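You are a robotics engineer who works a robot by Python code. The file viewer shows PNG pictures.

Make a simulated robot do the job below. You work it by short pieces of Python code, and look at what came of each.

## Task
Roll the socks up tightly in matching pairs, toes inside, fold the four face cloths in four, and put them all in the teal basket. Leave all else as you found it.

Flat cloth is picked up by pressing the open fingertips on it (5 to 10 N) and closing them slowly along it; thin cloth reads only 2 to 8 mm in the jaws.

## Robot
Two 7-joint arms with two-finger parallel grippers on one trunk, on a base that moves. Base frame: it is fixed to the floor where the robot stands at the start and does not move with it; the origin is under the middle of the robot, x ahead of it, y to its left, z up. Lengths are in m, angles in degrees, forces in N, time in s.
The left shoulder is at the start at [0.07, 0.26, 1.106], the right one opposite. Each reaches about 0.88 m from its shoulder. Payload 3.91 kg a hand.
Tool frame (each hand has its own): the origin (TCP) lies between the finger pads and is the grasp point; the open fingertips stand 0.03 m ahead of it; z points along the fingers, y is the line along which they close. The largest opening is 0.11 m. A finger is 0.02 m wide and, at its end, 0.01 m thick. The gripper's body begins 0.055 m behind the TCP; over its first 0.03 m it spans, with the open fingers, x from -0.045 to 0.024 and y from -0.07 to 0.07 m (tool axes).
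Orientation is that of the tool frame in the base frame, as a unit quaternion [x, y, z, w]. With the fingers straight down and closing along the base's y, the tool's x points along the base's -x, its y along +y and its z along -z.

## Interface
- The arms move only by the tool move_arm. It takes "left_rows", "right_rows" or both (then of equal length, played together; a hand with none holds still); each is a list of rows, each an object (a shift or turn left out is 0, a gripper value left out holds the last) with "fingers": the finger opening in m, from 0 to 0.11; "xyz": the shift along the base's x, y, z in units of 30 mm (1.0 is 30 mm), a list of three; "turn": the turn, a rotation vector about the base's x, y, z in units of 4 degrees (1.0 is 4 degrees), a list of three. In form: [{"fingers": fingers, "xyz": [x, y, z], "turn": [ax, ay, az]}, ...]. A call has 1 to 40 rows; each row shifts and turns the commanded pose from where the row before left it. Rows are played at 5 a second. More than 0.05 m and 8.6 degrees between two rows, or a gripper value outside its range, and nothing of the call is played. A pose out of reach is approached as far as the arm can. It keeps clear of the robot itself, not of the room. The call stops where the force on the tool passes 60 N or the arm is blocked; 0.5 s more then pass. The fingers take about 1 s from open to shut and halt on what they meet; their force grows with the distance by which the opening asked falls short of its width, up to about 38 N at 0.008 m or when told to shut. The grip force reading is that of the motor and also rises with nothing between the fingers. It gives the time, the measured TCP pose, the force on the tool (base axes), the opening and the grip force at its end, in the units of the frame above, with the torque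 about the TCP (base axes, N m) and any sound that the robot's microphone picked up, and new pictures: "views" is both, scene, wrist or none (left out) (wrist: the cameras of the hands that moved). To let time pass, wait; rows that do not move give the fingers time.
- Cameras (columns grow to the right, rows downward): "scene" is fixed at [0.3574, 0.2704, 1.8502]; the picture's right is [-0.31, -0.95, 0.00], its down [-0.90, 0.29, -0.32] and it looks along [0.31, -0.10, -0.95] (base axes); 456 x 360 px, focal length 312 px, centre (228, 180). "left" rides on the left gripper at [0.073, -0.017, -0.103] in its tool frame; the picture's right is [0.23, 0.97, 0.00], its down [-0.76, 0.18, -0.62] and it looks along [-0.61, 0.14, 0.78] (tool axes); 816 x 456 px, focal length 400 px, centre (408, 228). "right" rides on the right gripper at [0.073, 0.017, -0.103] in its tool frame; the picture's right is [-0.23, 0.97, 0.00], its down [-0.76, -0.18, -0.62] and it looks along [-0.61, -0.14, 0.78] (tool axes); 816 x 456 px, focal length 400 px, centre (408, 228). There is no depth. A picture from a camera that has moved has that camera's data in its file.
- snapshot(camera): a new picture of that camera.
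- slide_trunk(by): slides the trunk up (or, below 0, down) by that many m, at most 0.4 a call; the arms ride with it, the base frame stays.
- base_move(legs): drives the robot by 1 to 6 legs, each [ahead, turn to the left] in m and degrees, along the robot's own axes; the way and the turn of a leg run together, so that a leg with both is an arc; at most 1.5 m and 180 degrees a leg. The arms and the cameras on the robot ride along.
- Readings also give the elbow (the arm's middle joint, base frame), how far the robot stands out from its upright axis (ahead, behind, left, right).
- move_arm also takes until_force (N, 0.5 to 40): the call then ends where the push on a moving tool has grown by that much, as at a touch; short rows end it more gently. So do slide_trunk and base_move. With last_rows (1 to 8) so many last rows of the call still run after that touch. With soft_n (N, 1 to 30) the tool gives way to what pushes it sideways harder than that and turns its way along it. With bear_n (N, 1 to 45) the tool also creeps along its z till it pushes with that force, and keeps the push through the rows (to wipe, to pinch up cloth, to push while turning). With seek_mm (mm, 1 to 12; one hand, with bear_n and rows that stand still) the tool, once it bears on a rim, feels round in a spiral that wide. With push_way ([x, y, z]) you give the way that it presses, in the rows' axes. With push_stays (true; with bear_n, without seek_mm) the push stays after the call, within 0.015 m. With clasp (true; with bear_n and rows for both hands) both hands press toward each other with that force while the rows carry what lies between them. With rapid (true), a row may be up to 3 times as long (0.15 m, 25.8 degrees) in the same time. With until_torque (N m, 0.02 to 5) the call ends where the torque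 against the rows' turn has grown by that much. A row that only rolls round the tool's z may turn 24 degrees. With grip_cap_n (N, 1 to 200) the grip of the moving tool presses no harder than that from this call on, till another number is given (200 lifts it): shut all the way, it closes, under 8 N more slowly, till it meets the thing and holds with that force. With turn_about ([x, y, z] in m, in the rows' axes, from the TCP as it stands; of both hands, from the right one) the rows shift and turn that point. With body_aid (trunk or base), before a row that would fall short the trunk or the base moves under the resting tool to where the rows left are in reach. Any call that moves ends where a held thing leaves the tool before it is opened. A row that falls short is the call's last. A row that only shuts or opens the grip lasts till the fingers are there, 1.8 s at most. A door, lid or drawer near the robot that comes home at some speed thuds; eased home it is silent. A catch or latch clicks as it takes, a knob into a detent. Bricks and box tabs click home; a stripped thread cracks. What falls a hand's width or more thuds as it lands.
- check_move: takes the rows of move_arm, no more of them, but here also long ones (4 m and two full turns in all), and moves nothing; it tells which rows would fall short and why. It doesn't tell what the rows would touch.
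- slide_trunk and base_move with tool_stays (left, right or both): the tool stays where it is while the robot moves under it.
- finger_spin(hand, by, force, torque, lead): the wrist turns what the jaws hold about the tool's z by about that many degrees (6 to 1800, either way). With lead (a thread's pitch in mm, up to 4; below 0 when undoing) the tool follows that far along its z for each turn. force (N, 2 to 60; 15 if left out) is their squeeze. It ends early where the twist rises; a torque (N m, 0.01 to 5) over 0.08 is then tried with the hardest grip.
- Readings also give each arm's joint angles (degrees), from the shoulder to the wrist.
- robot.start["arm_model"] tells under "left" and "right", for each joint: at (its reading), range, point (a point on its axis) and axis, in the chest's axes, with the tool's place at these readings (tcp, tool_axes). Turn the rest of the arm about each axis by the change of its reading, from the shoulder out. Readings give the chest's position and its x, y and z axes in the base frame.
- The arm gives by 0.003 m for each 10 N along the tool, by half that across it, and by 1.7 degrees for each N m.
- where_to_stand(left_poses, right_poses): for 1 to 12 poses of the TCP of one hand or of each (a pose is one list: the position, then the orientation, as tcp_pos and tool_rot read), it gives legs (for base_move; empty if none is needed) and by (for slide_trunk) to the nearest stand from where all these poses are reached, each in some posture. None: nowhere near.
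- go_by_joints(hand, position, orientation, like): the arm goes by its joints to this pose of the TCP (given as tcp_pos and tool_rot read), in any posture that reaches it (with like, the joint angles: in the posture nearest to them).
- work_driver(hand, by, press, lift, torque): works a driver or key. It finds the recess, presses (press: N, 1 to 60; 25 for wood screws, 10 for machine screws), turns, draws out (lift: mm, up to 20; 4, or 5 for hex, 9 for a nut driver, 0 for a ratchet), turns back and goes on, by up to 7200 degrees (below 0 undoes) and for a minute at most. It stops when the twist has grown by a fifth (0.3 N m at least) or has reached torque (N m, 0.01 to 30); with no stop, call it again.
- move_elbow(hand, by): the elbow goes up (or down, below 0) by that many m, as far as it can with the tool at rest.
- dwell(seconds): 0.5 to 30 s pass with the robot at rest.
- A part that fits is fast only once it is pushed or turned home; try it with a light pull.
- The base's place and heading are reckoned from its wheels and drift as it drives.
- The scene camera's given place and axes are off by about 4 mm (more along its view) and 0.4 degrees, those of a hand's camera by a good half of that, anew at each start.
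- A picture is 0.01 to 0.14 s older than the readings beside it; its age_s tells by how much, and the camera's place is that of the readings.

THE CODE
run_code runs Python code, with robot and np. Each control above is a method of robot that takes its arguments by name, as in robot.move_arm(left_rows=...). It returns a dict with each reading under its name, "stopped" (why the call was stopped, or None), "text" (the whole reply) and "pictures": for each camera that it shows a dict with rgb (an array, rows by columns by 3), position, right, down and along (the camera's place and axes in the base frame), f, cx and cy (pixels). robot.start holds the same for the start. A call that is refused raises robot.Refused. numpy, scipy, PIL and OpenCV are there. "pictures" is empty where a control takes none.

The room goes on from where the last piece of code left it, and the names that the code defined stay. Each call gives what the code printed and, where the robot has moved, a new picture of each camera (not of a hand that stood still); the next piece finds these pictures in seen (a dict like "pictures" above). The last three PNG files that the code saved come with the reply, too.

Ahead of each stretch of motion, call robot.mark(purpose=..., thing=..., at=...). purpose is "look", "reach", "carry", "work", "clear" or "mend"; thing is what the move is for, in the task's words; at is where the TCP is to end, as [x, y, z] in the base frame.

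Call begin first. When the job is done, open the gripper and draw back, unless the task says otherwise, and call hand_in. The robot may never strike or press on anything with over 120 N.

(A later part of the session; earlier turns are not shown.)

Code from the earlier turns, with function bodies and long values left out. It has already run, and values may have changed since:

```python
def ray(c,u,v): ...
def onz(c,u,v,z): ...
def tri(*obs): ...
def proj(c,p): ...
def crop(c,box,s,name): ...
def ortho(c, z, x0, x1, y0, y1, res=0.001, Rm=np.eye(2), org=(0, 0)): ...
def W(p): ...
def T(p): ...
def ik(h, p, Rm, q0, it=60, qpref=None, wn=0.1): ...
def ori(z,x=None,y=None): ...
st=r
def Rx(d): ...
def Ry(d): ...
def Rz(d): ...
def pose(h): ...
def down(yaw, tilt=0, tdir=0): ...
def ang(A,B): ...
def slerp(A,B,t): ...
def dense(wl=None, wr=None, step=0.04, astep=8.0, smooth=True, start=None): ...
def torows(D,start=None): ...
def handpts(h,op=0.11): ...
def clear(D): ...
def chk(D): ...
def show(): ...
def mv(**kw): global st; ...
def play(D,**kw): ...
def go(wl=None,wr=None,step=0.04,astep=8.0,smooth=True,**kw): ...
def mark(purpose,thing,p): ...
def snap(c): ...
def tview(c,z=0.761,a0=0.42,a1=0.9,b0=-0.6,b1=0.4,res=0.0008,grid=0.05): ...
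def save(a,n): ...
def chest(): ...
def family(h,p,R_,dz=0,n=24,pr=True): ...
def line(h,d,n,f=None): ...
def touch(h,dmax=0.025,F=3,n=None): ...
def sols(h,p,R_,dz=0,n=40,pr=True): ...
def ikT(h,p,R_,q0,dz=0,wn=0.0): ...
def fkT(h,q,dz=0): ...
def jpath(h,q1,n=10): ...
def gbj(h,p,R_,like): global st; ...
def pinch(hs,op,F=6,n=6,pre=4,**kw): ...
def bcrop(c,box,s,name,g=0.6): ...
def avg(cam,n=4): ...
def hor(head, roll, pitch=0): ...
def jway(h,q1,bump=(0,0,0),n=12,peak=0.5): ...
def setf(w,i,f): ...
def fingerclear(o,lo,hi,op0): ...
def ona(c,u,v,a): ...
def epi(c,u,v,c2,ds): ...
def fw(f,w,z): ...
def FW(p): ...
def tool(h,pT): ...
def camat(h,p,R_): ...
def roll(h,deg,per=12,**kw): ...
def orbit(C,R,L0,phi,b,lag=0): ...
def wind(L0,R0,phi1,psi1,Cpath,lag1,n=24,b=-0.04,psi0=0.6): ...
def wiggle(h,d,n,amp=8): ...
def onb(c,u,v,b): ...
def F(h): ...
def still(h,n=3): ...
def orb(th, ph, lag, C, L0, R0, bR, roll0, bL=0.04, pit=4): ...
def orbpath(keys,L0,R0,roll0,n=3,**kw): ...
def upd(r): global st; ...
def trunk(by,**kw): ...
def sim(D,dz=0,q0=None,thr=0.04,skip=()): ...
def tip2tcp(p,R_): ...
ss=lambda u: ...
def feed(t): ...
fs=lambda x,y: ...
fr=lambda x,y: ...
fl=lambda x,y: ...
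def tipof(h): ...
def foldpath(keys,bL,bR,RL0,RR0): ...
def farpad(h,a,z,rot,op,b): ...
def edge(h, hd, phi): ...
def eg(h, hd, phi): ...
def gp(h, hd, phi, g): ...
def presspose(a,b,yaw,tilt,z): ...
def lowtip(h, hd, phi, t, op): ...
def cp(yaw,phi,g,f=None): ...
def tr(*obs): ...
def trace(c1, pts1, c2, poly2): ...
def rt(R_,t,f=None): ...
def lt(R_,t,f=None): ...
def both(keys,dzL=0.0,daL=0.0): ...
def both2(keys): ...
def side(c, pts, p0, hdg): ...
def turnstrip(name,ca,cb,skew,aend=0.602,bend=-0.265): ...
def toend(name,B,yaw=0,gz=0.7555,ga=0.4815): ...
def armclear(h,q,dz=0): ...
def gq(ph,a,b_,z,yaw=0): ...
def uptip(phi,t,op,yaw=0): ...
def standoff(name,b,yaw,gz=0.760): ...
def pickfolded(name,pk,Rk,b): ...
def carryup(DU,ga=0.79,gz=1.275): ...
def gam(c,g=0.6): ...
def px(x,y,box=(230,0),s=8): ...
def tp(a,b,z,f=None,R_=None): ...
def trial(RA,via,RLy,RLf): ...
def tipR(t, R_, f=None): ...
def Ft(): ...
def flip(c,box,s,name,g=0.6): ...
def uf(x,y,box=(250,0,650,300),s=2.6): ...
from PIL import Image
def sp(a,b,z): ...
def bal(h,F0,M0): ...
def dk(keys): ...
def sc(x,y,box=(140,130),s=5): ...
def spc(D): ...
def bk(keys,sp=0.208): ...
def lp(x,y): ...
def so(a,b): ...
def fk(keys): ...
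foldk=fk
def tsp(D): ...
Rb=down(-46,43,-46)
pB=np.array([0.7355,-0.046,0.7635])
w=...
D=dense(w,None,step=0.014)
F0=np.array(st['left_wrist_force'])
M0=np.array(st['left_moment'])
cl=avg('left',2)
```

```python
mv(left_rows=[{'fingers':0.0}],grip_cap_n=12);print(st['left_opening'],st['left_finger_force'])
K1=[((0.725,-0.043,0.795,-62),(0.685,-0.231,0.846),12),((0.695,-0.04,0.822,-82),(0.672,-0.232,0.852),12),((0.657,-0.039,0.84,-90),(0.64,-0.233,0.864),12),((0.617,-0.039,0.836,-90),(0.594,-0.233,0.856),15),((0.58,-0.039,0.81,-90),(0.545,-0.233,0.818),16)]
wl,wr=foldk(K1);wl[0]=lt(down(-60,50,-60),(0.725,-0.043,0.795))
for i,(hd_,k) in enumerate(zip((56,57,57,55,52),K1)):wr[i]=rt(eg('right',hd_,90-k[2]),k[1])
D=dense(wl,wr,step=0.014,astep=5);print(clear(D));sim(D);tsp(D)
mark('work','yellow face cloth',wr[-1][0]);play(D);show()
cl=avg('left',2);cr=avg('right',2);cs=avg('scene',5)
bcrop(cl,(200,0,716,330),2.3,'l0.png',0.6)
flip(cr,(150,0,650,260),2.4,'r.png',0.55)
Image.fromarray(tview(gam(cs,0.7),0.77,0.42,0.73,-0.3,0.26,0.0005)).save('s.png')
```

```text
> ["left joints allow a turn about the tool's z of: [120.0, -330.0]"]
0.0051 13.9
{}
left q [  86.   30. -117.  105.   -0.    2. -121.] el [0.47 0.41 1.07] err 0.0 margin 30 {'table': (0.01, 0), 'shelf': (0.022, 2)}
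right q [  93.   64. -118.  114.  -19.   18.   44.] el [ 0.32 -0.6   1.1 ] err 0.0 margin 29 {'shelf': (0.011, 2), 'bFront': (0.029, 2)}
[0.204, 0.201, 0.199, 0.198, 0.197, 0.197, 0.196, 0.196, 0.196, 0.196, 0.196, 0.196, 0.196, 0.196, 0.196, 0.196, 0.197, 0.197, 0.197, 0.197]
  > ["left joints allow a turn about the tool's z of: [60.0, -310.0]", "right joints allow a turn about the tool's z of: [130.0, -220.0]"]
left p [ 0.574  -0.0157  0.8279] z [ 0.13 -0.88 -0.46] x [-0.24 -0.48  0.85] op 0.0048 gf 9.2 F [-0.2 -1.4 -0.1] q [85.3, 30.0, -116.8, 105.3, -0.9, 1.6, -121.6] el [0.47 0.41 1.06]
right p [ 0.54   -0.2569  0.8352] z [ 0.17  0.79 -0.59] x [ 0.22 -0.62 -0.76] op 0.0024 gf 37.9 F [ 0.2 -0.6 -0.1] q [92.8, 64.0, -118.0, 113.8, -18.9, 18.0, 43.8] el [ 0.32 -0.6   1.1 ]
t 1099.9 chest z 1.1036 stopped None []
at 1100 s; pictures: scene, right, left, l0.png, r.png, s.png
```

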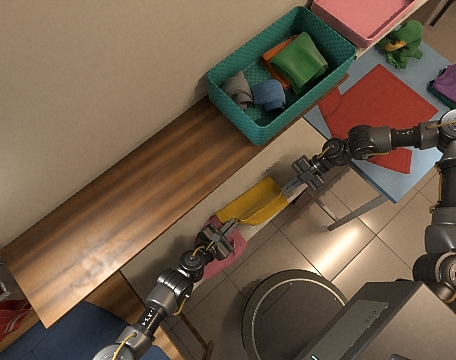

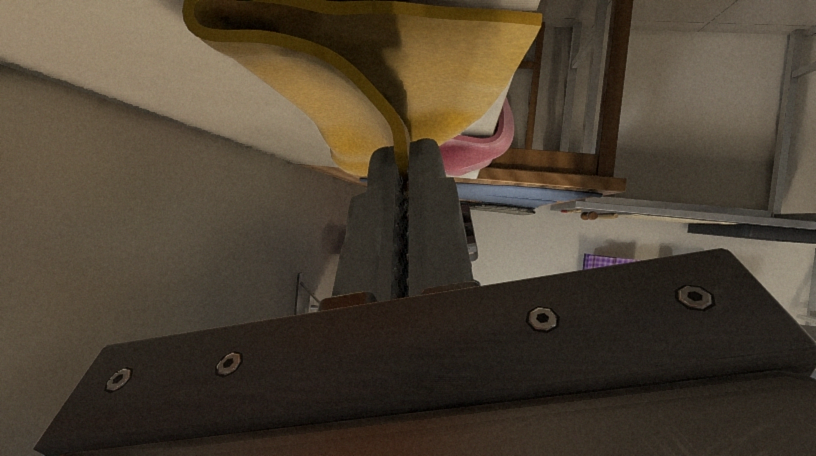

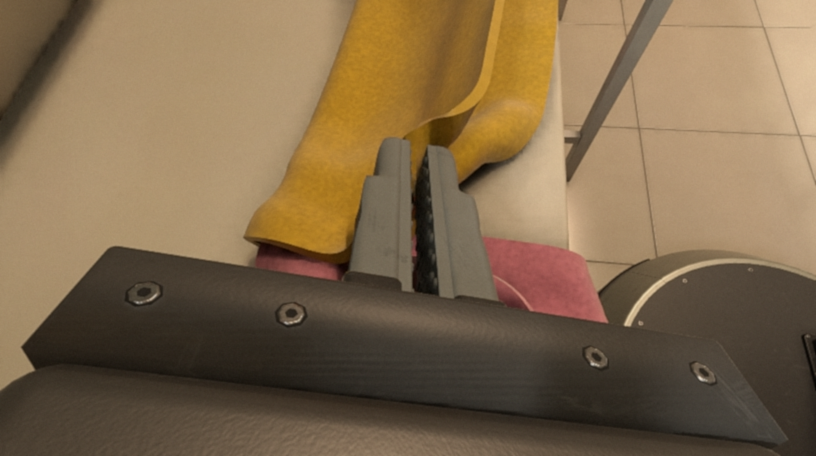

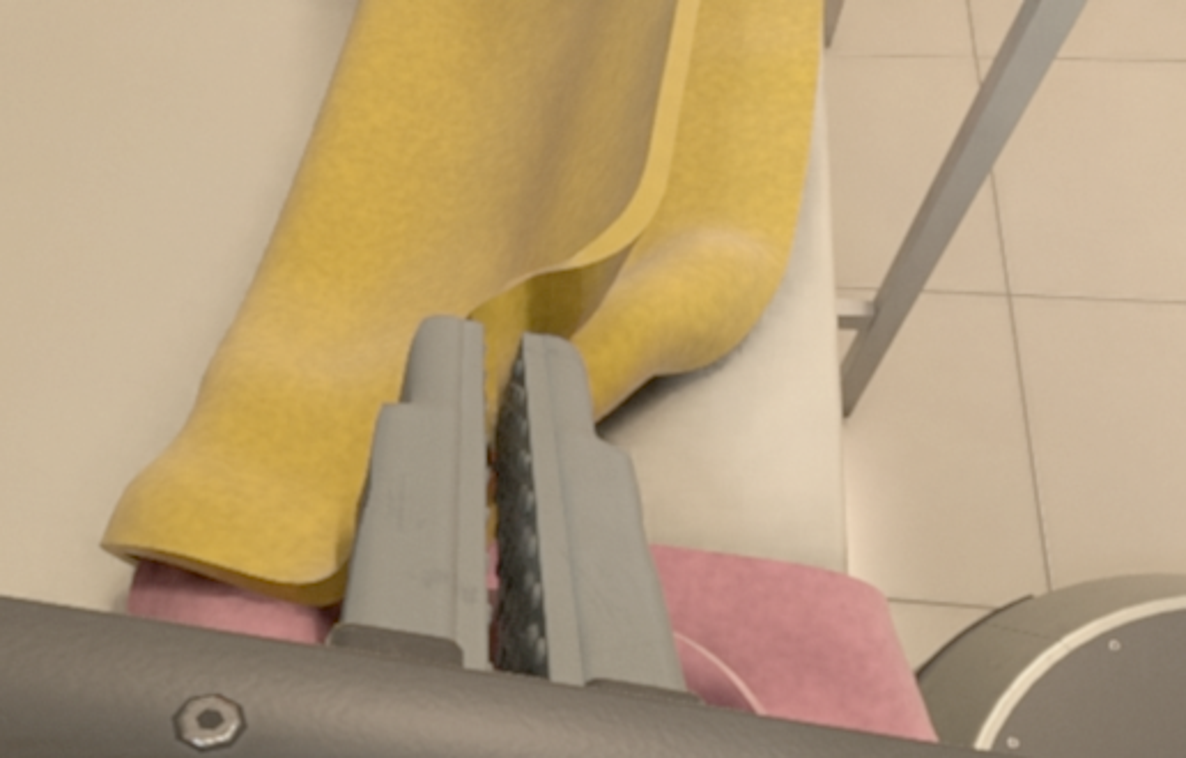

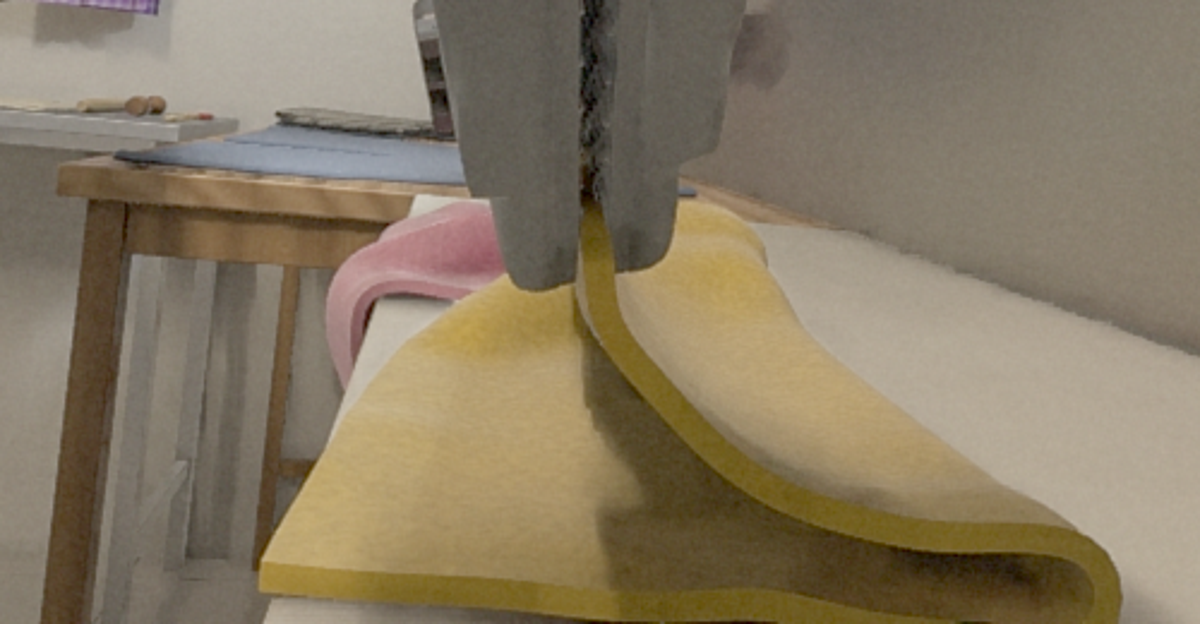

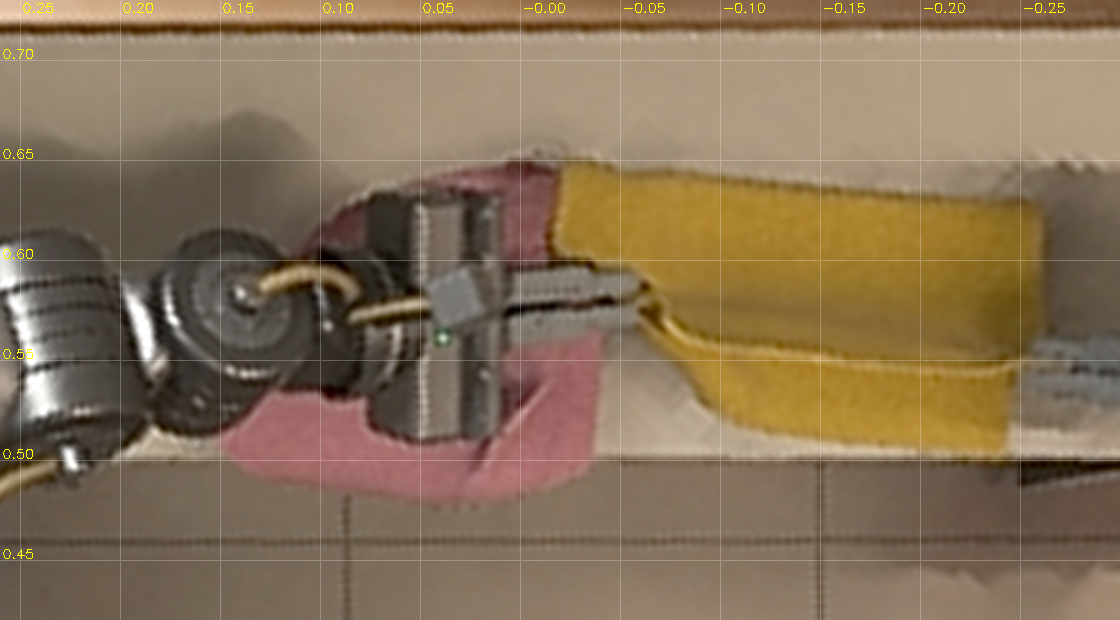

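```python
wl=[lt(Ry(-18)@down(-90,62,-90),(0.566,-0.038,0.796))];wr=[rt(eg('right',50,72),(0.516,-0.232,0.787))]
D=dense(wl,wr,step=0.009,astep=4);print(clear(D));play(D)
mark('clear','yellow face cloth',pose('right')[0]+[-0.01,-0.04,0.04])
mv(left_rows=line('left',(-0.010,0,0.010),2,0.04)+[{}],right_rows=line('right',(-0.008,-0.002,0.006),2,0.03)+[{}])
mv(left_rows=line('left',(-0.008,0.022,0.035),3,0.04),right_rows=line('right',(-0.006,-0.03,0.04),3,0.04));show()
cl=avg('left',2);cr=avg('right',2);cs=avg('scene',5)
bcrop(cl,(200,0,716,330),2.3,'l0.png',0.6)
flip(cr,(150,0,650,260),2.4,'r.png',0.55)
Image.fromarray(tview(gam(cs,0.7),0.77,0.42,0.73,-0.3,0.26,0.0005)).save('s.png')
```

```text
{('left', 'table'): (0.024, 4), ('right', 'table'): (0.027, 4)}
  > ["left joints allow a turn about the tool's z of: [50.0, -310.0]", "right joints allow a turn about the tool's z of: [130.0, -210.0]"]
  > ["left joints allow a turn about the tool's z of: [50.0, -310.0]", "right joints allow a turn about the tool's z of: [130.0, -210.0]"]
  > ["left joints allow a turn about the tool's z of: [50.0, -300.0]", "right joints allow a turn about the tool's z of: [130.0, -210.0]"]
left p [0.5407 0.0052 0.8631] z [ 0.15 -0.88 -0.45] x [-0.28 -0.47  0.84] op 0.0398 gf 0.0 F [-0.1 -1.6  0. ] q [89.4, 35.4, -117.5, 116.0, -1.4, -3.0, -122.8] el [0.45 0.45 1.09]
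right p [ 0.4965 -0.2873  0.8514] z [ 0.2   0.77 -0.61] x [ 0.24 -0.64 -0.73] op 0.0405 gf 0.0 F [ 0.  -0.7 -0.7] q [95.4, 73.5, -116.9, 122.1, -24.5, 15.6, 40.5] el [ 0.26 -0.63  1.1 ]
t 1103.4 chest z 1.1036 stopped None []
at 1103 s; pictures: scene, right, left, l0.png, r.png, s.png
```

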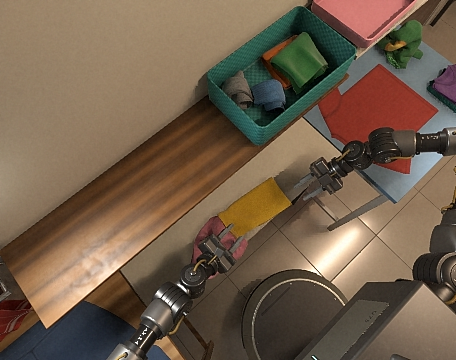

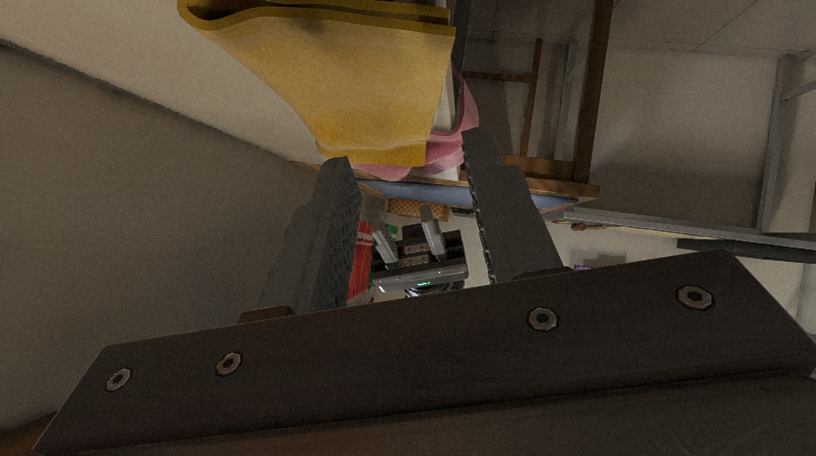

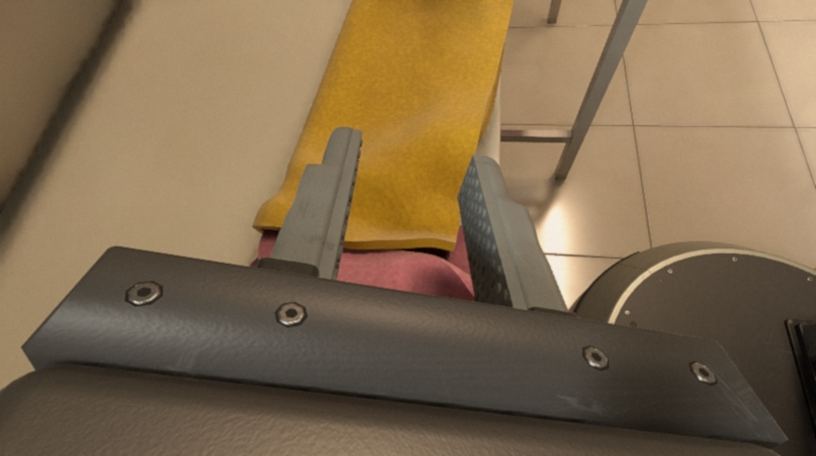

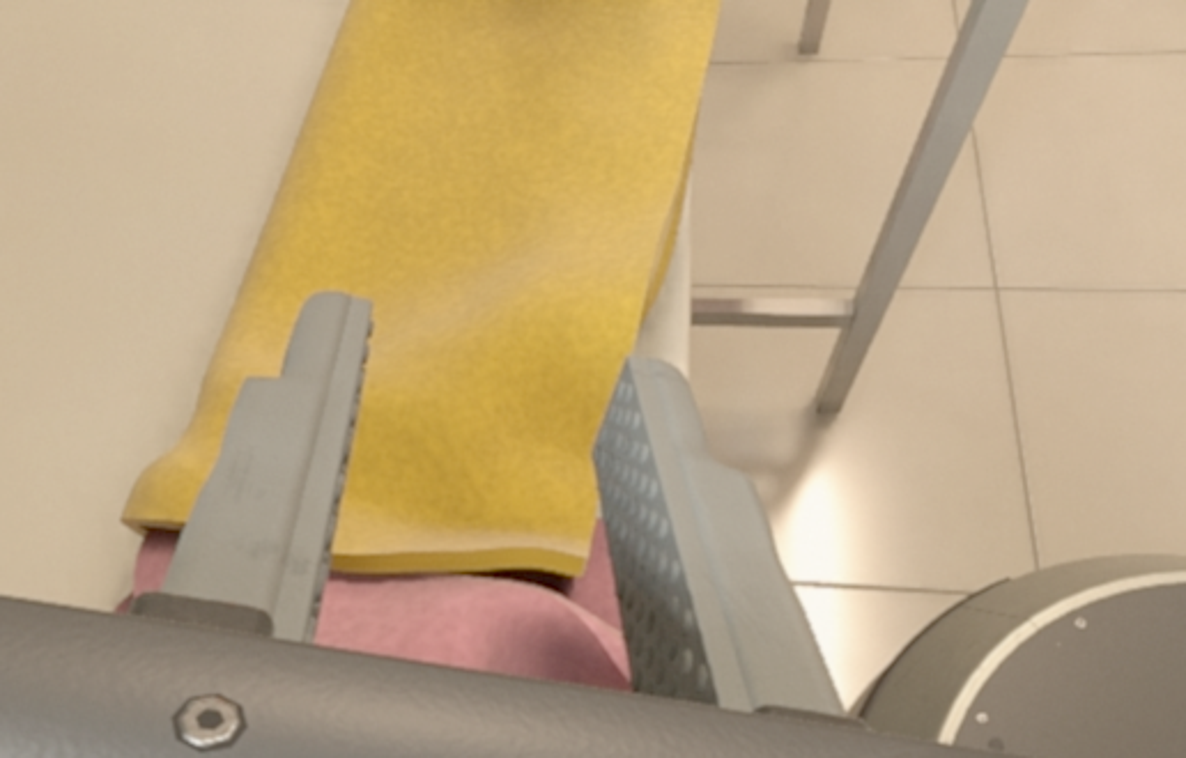

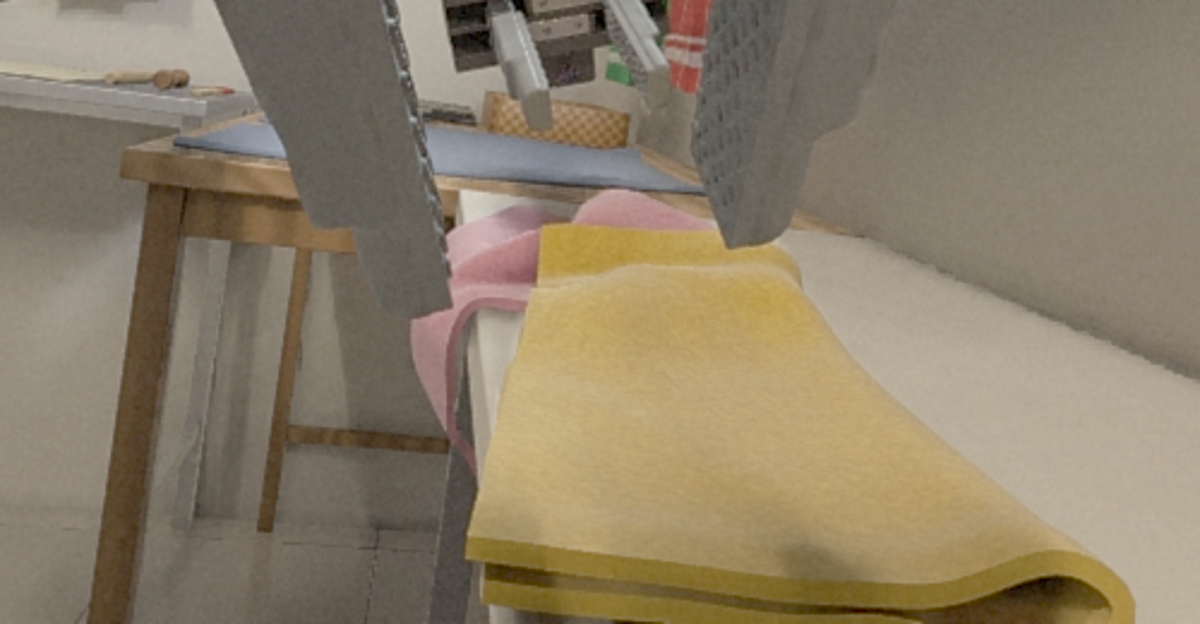

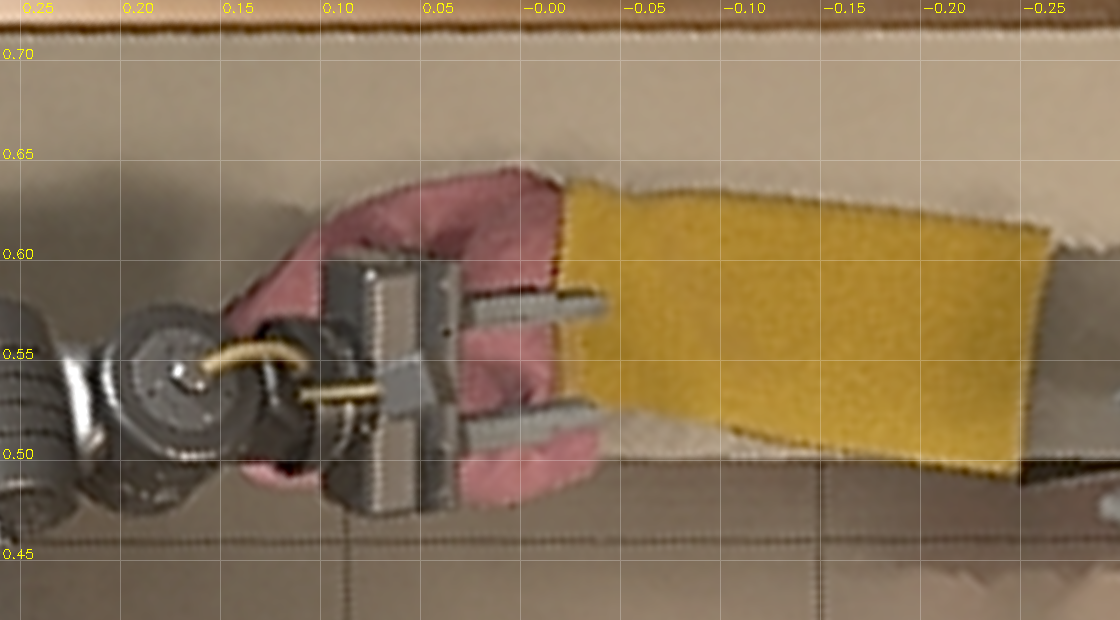

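```python
cr=avg('right',3);cs=avg('scene',6)
print('A top',T(onz(cr,455,27,0.772)),'D',T(onz(cr,449,9,0.761)),'tube',T(onz(cr,178,8,0.77)))
u=np.array([np.cos(np.radians(82.5)),np.sin(np.radians(82.5)),0]);E0=np.array([0.5555,-0.2555,0])
def Lf(s,z,roll,f=None,lean=20,E=None,u_=None):
    u_=u if u_ is None else u_;E=E0 if E is None else E;yaw=np.degrees(np.arctan2(u_[1],u_[0]))-90
    R_=Rz(yaw)@Rx(-roll)@down(0,lean,0);return lt(R_,E+u_*s+[0,0,z],f)
print(Lf(0.03,0.8,30)[1][:,2])
k=Lf(0.029,0.766,0)
wl=[lt(slerp(pose('left')[1],k[1],0.35),(0.55,-0.08,0.86),0.042),lt(slerp(pose('left')[1],k[1],0.85),(0.555,-0.19,0.83),0.042),Lf(0.029,0.79,0,0.042)]
p,R_=pose('right');wr=[(p+[0,-0.05,0.0],R_),(p+[0.01,-0.10,0.0],R_),(p+[0.01,-0.11,0.0],R_)]
D=dense(wl,wr,step=0.025,astep=7);chk(D);q=sim(D)
arc=[Lf(0.029,0.766,0),Lf(0.038,0.80,5),Lf(0.068,0.835,12),Lf(0.108,0.85,22),Lf(0.148,0.84,32),Lf(0.178,0.815,38),Lf(0.191,0.80,38)]
D2=dense(wl+arc,None,step=0.025);print(clear(D2));sim(D2);print(robot.check_move(**torows(D2))['text'])
```

```text
A top [ 0.4931 -0.2466  0.772 ] D [ 0.4975 -0.2399  0.761 ] tube [ 0.6246 -0.2441  0.77  ]
[ 0.2778 -0.5105 -0.8138]
rows 15 clear {} | left hand would fall short: row 14, 15 (row 14: joint 2, 5 at its end (1 is at the shoulder); short by 0.013 m and 3.0 degrees; no clear posture reaches the last pose from here; it does with the tool turned by [-7.0, -13.0, -4.0] degrees about the base axes; with body_aid the robot looks for a place from which the rows are in reach)
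left q [ 82. -23. -84.  65. -84. -30. -15.] el [0.46 0.07 1.06] err 0.0254 margin 0 {'table': (0.023, 14)}
right q [  99.   81. -118.  108.  -33.   34.   28.] el [ 0.22 -0.64  1.1 ] err 0.0 margin 23 {}
{'hands': (0.032, 12)}
left q [ 68.  20. -74. 104. -58. -24. -24.] el [0.47 0.35 0.98] err 0.0242 margin 0 {'table': (0.012, 13), 'shelf': (0.032, 21)}
left hand would fall short: row 12, 13, 14 (row 12: joint 2, 5 at its end (1 is at the shoulder); short by 0.01 m and 3.0 degrees; another posture of the arm reaches the last pose; with body_aid the robot looks for a place from which the rows are in reach)
at 1103 s; pictures: scene
```

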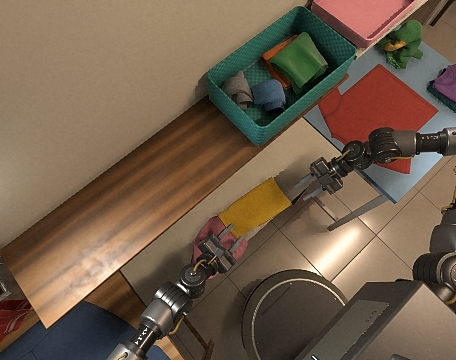

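```python
E0=np.array([0.556,-0.25,0])
def Rf(s,z,roll,f=None,lean=12,E=None,u_=None,cam=180):
    u_=u if u_ is None else u_;E=E0 if E is None else E;yaw=np.degrees(np.arctan2(u_[1],u_[0]))-90
    R_=Rz(yaw)@Rx(-roll)@down(cam,lean,0)
    t=E+u_*s+[0,0,z]
    return tipR(t,R_,f) if cam==180 and lean>=0 else lt(R_,t,f)
for cam,lean in[(180,10),(180,25),(0,20)]:
    k=Rf(0.029,0.766,0,lean=lean,cam=cam);p,R_=pose('right')
    wr=[(p+[0.01,0.0,0.02],slerp(R_,k[1],0.4),0.042),Rf(0.029,0.80,0,0.042,lean=lean,cam=cam)]
    arc=[Rf(*x,lean=lean,cam=cam) for x in[(0.029,0.766,0),(0.038,0.80,5),(0.068,0.835,12),(0.108,0.85,20),(0.148,0.84,28),(0.178,0.815,34),(0.191,0.80,34)]]
    D2=dense(None,wr+arc,step=0.025);print(cam,lean,len(D2['right']),clear(D2));sim(D2);print(robot.check_move(**torows(D2))['text'][:250])
```

```text
180 10 25 {('right', 'shelf'): (0.021, 20), 'hands': (-0.037, 24)}
right q [ 103.  -23. -131.   66.  -84.   22.  172.] el [ 0.46 -0.1   1.16] err 0.0259 margin 0 {'table': (0.011, 14), 'shelf': (-0.013, 19), 'bFront': (0.019, 17), 'bLeft': (0.02, 17)}
right hand would fall short: row 13, 14, 17, 18, 19, 20, 21, 22, 23, 24 (row 13: joint 5, 7 at its end (1 is at the shoulder); short by 0.004 m and 2.0 degrees; the last pose is in reach with the trunk moved by 0.2 m; with body_aid the robot looks fo
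180 25 24 {'hands': (-0.071, 23)}
right q [ 103.  -23. -129.   71.  -84.    9.  172.] el [ 0.46 -0.1   1.16] err 0.0476 margin 0 {'table': (0.008, 14), 'shelf': (0.007, 19)}
right hand would fall short: row 12, 13, 15, 16, 17, 18, 19, 20, 21, 22, 23 (row 12: joint 3, 7 at its end (1 is at the shoulder); short by 0.012 m and 8.0 degrees; the last pose is in reach with the trunk moved by 0.2 m; with body_aid the robot look
0 20 23 {'hands': (-0.072, 22)}
right q [ 105.  -23. -129.   80.  -84.   10.    7.] el [ 0.46 -0.1   1.17] err 0.0083 margin 0 {'table': (0.017, 12), 'shelf': (0.038, 18)}
right hand would fall short: row 22, 23 (row 22: the arm would meet the other arm; short by 0.023 m and 3.0 degrees; the last pose is in reach with the trunk moved by 0.25 m; with body_aid the robot looks for a place from which the rows are in reach)
at 1103 s; pictures: scene
```

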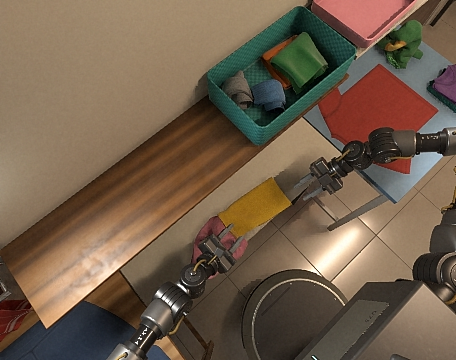

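```python
pl,Rl=pose('left');Lw=lt(down(-80,60,-80),(0.555,0.20,0.86),0.04)
for lean,rl in[(15,22),(22,24),(22,30),(28,28)]:
    k=Rf(0.029,0.766,0,lean=lean,cam=0);p,R_=pose('right')
    wr=[(p+[0.01,0.01,0.02],slerp(R_,k[1],0.4),0.042),Rf(0.029,0.80,0,0.042,lean=lean,cam=0)]
    arc=[Rf(*x,lean=lean,cam=0) for x in[(0.029,0.766,0),(0.038,0.80,0.15*rl),(0.068,0.835,0.4*rl),(0.108,0.85,0.65*rl),(0.148,0.84,0.9*rl),(0.178,0.815,rl),(0.191,0.80,rl)]]
    D2=dense([Lw]*(len(wr)+len(arc)),wr+arc,step=0.025);print(lean,rl,len(D2['right']),clear(D2));sim(D2);print(robot.check_move(**torows(D2))['text'][:250])
```

```text
15 22 27 {('right', 'shelf'): (0.029, 22)}
left q [ 100.   63. -123.  113.  -12.   25. -112.] el [0.32 0.57 1.12] err 0.0 margin 24 {}
right q [ 107.  -16. -125.   84.  -78.   11.    9.] el [ 0.48 -0.14  1.19] err 0.0 margin 6 {'table': (0.016, 16), 'shelf': (0.029, 22)}
every row is in reach
22 24 27 {}
left q [ 100.   63. -123.  113.  -12.   25. -112.] el [0.32 0.57 1.12] err 0.0 margin 24 {}
right q [ 106.  -18. -125.   87.  -80.    4.   14.] el [ 0.47 -0.13  1.19] err 0.0 margin 3 {'table': (0.017, 17)}
every row is in reach
22 30 27 {}
left q [ 100.   63. -123.  113.  -12.   25. -112.] el [0.32 0.57 1.12] err 0.0 margin 24 {}
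right q [ 105.  -23. -127.   81.  -84.    8.   10.] el [ 0.46 -0.1   1.17] err 0.0003 margin 0 {'table': (0.017, 16)}
every row is in reach
28 28 27 {}
left q [ 100.   63. -123.  113.  -12.   25. -112.] el [0.32 0.57 1.12] err 0.0 margin 24 {}
right q [ 106.  -22. -127.   88.  -84.    1.   17.] el [ 0.46 -0.1   1.18] err 0.0 margin 0 {'table': (0.018, 17)}
every row is in reach
at 1103 s; pictures: scene
```

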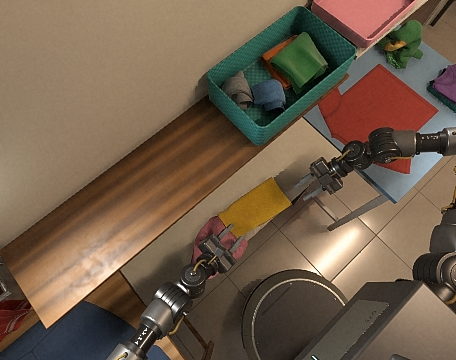

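```python
Lw=lt(down(-85,74,-85),(0.545,0.15,0.86),0.04)
k=Rf(0.029,0.766,0,lean=9,cam=0);p,R_=pose('right')
wr=[(p+[0.015,0.012,0.015],slerp(R_,k[1],0.45),0.042),Rf(0.029,0.805,0,0.042,lean=9,cam=0)]
D=dense([lt(slerp(pl@np.zeros((3,3))+Rl if False else Rl,Lw[1],0.5),(0.545,0.07,0.855),0.04),Lw],wr,step=0.025,astep=7.5);chk(D);sim(D)
mark('reach','yellow face cloth',k[0]);play(D);show()
cr=avg('right',3);cl=avg('left',2)
Image.fromarray(tview(gam(cr,0.7),0.769,0.46,0.68,-0.32,-0.12,0.00025,0.02)).save('s.png')
```

```text
rows 13 clear {} | every row is in reach
left q [  88.   59. -119.  110.    3.   31. -114.] el [0.34 0.56 1.08] err 0.0 margin 28 {}
right q [ 110.   26. -123.  115.  -61.   -2.    3.] el [ 0.47 -0.42  1.21] err 0.0 margin 22 {'table': (0.037, 12)}
  > ["left joints allow a turn about the tool's z of: [60.0, -290.0]", "right joints allow a turn about the tool's z of: [170.0, -180.0]"]
left p [0.543 0.177 0.877] z [ 0.08 -0.96 -0.27] x [ 0.02 -0.27  0.96] op 0.0398 gf 0.1 F [ 0.  -1.  -0.1] q [86.9, 59.5, -118.0, 110.0, 2.2, 31.1, -114.4] el [0.34 0.56 1.08]
right p [ 0.5654 -0.2213  0.8368] z [ 0.16 -0.02 -0.99] x [ 0.98 -0.13  0.16] op 0.0405 gf 0.0 F [-0.6 -0.3  0.2] q [110.8, 25.8, -124.2, 114.9, -60.5, -2.1, 2.9] el [ 0.46 -0.41  1.21]
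t 1106.5 chest z 1.104 stopped None []
at 1107 s; pictures: scene, right, left, s.png
```

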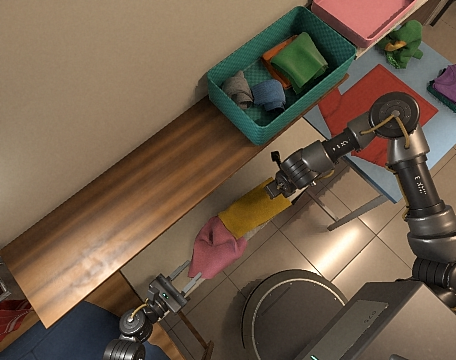

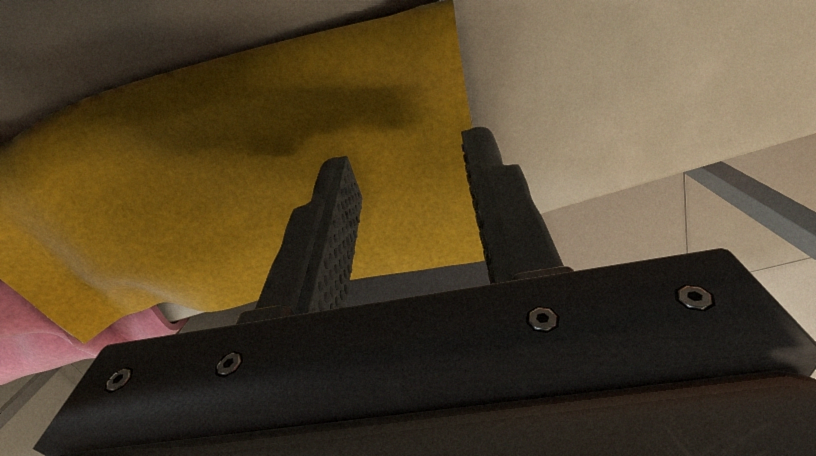

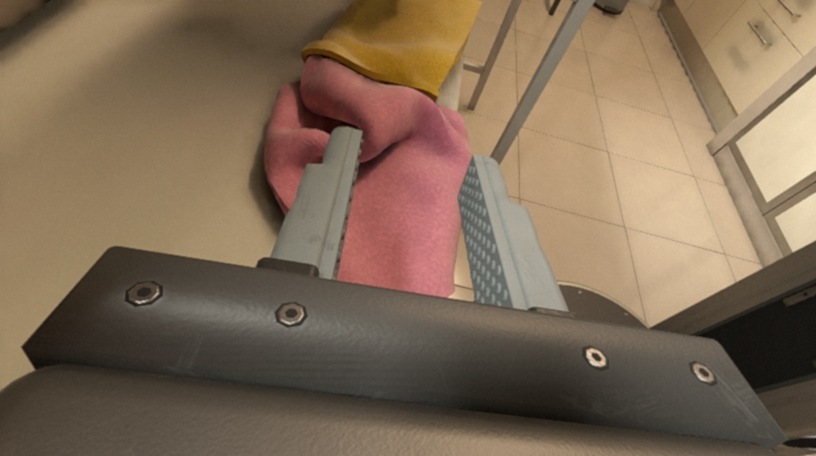

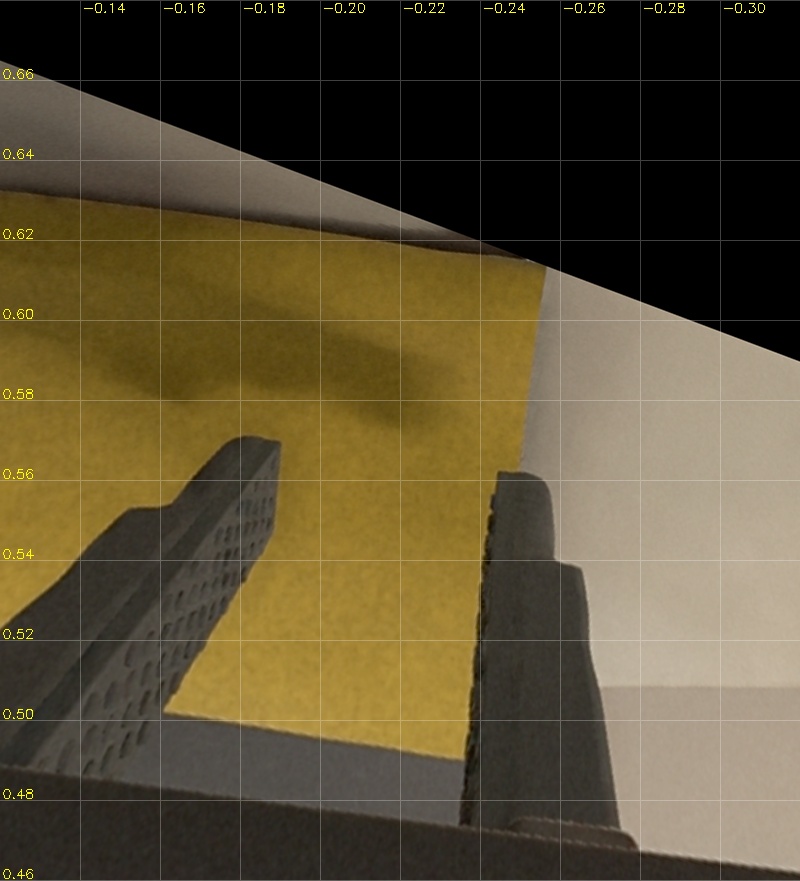

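```python
E0=np.array([0.548,-0.248,0])
go(None,[Rf(0.0315,0.7695,0,0.041,lean=9,cam=0)],step=0.014)
F0=np.array(st['right_wrist_force']);M0=np.array(st['right_moment'])
mark('work','yellow face cloth',pose('right')[0])
mv(right_rows=[{}]*5,bear_n=9,push_way=[0,0,-1]);print(tipof('right'));bal('right',F0,M0)
```

```text
> ["right joints allow a turn about the tool's z of: [170.0, -180.0]"]
  > ["right joints allow a turn about the tool's z of: [170.0, -180.0]"]
[ 0.5514 -0.2173  0.7656]
F [-0.54 -0.75  6.3 ] M [-0.035 -0.006  0.   ] load offset along +y 0.0014
at 1109 s; pictures: scene, right
```

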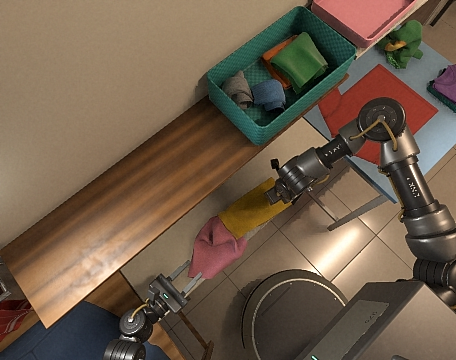

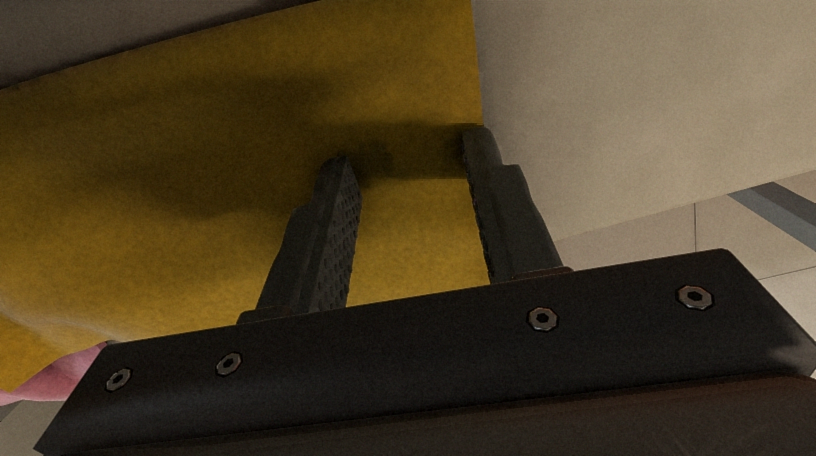

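```python
mv(right_rows=[{'fingers':0.041}]+[{'fingers':f} for f in(0.035,0.029,0.023,0.017,0.0)],bear_n=9,push_way=[0,0,-1],grip_cap_n=18);show()
cr=avg('right',2);bcrop(cr,(200,0,650,320),2.4,'r.png',0.55)
cs=avg('scene',4);Image.fromarray(tview(gam(cs,0.7),0.77,0.42,0.73,-0.3,0.26,0.0005)).save('s.png')
```

```text
> ["right joints allow a turn about the tool's z of: [170.0, -180.0]"]
left p [0.5418 0.177  0.8781] z [ 0.08 -0.96 -0.27] x [ 0.02 -0.27  0.96] op 0.0398 gf 0.2 F [ 0.3 -1.1  0.2] q [87.2, 59.3, -118.9, 110.0, 2.9, 31.0, -114.4] el [0.34 0.56 1.08]
right p [ 0.5564 -0.217   0.7969] z [ 0.16 -0.01 -0.99] x [ 0.98 -0.13  0.16] op 0.0088 gf 16.4 F [-0.4  0.8 10.1] q [105.8, 24.7, -126.2, 114.4, -57.7, -7.5, 2.9] el [ 0.48 -0.41  1.18]
t 1111.6 chest z 1.1062 stopped None []
at 1112 s; pictures: scene, right, r.png, s.png
```

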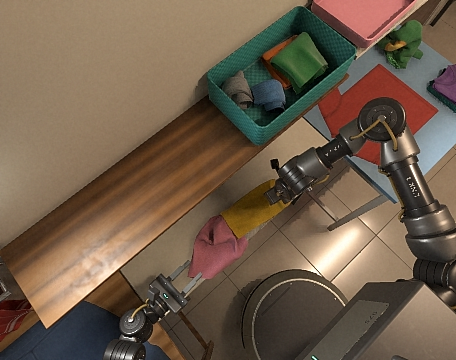

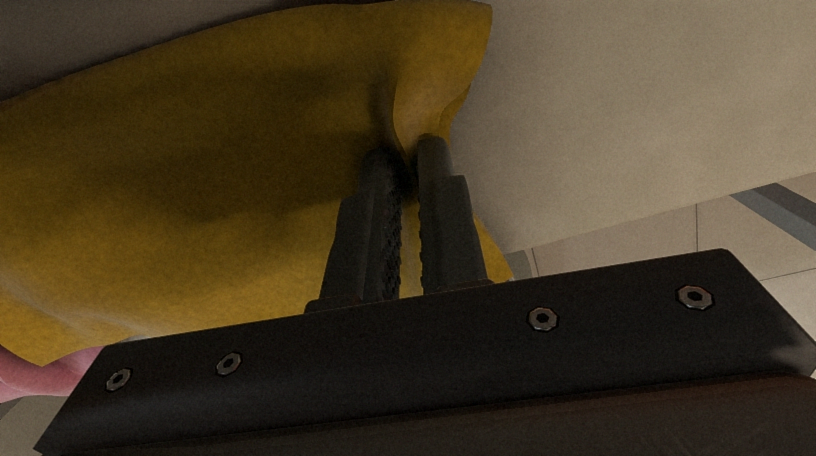

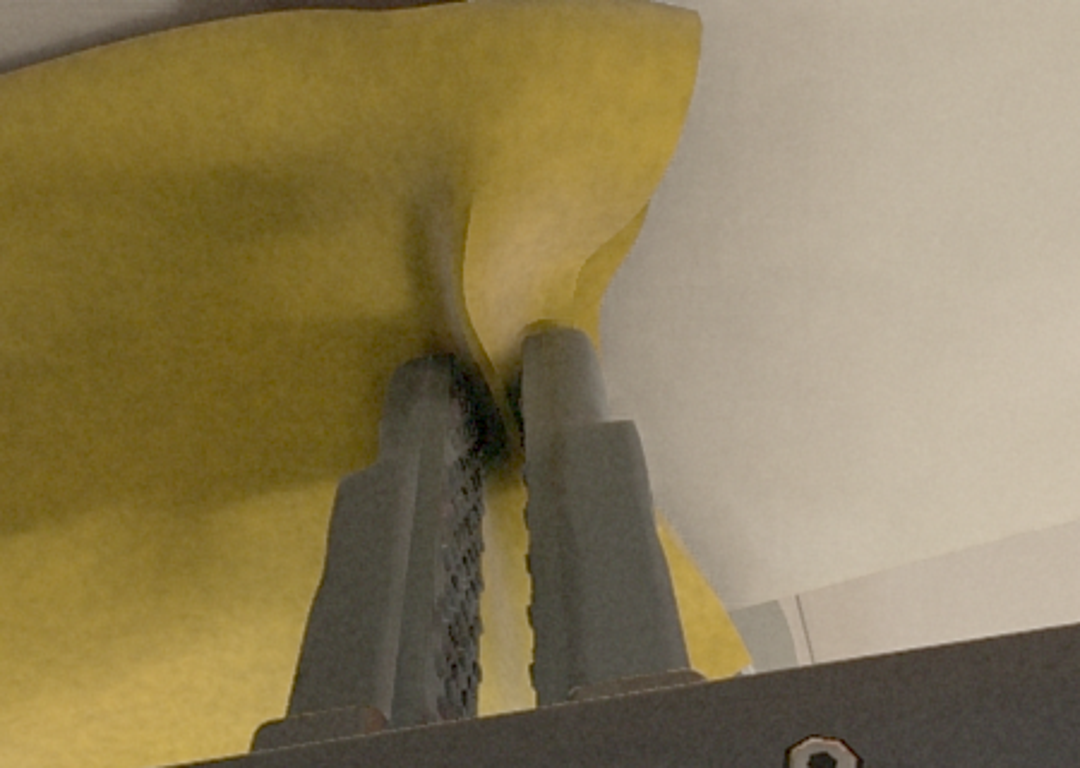

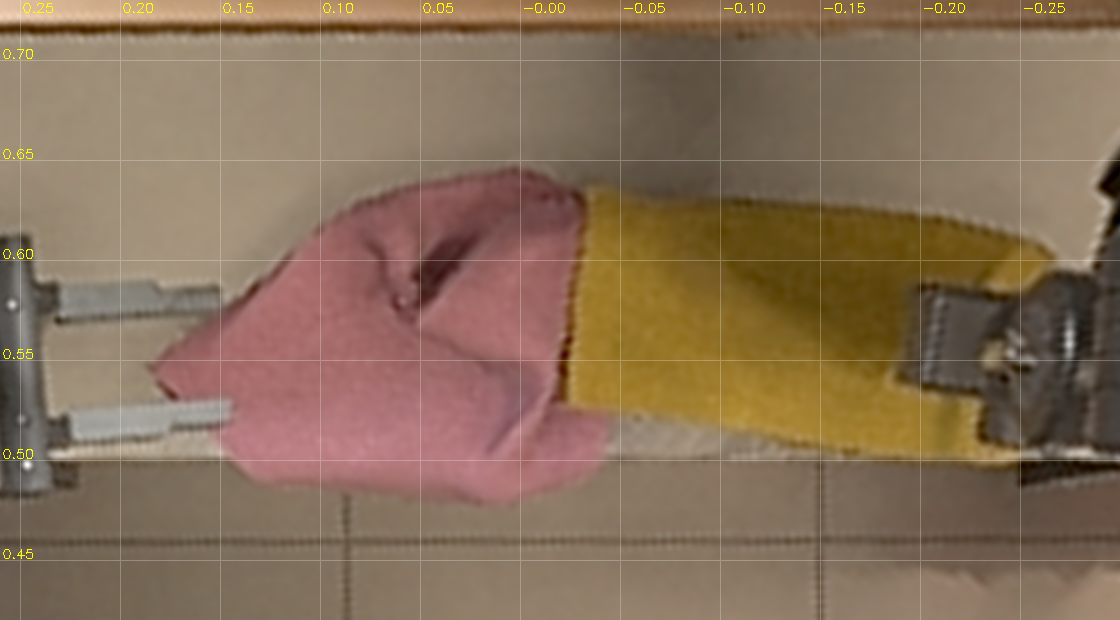

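```python
arc=[Rf(s,z,r,lean=ln,cam=0) for s,z,r,ln in[(0.038,0.797,3,10),(0.064,0.83,9,12),(0.10,0.846,15,14),(0.137,0.838,21,15),(0.162,0.818,24,15)]]
D=dense(None,arc,step=0.013,astep=4);print(clear(D));sim(D)
mark('work','yellow face cloth',arc[-1][0]);play(D);show()
cr=avg('right',2);bcrop(cr,(100,0,750,330),1.8,'r.png',0.55)
cl=avg('left',2);bcrop(cl,(220,0,560,200),3,'l0.png',0.6)
cs=avg('scene',4);Image.fromarray(tview(gam(cs,0.7),0.77,0.42,0.73,-0.3,0.26,0.0005)).save('s.png')
```

```text
{}
right q [ 110.  -14. -126.   91.  -77.   12.   12.] el [ 0.47 -0.15  1.21] err 0.0 margin 7 {'table': (0.01, 0), 'shelf': (0.034, 8)}
  > ["right joints allow a turn about the tool's z of: [160.0, -90.0]"]
left p [0.5425 0.1768 0.8777] z [ 0.08 -0.96 -0.27] x [ 0.02 -0.27  0.96] op 0.0398 gf 0.0 F [ 0.3 -1.6  0.2] q [87.1, 59.3, -118.9, 109.9, 3.0, 31.0, -114.5] el [0.34 0.56 1.08]
right p [ 0.5723 -0.0754  0.844 ] z [ 0.2  -0.43 -0.88] x [ 0.97 -0.03  0.24] op 0.0065 gf 22.7 F [-0.1 -0.5  0.5] q [111.4, -15.4, -128.6, 91.4, -73.8, 13.7, 13.9] el [ 0.47 -0.15  1.22]
t 1115.7 chest z 1.1069 stopped None []
at 1116 s; pictures: scene, right, r.png, l0.png, s.png
```

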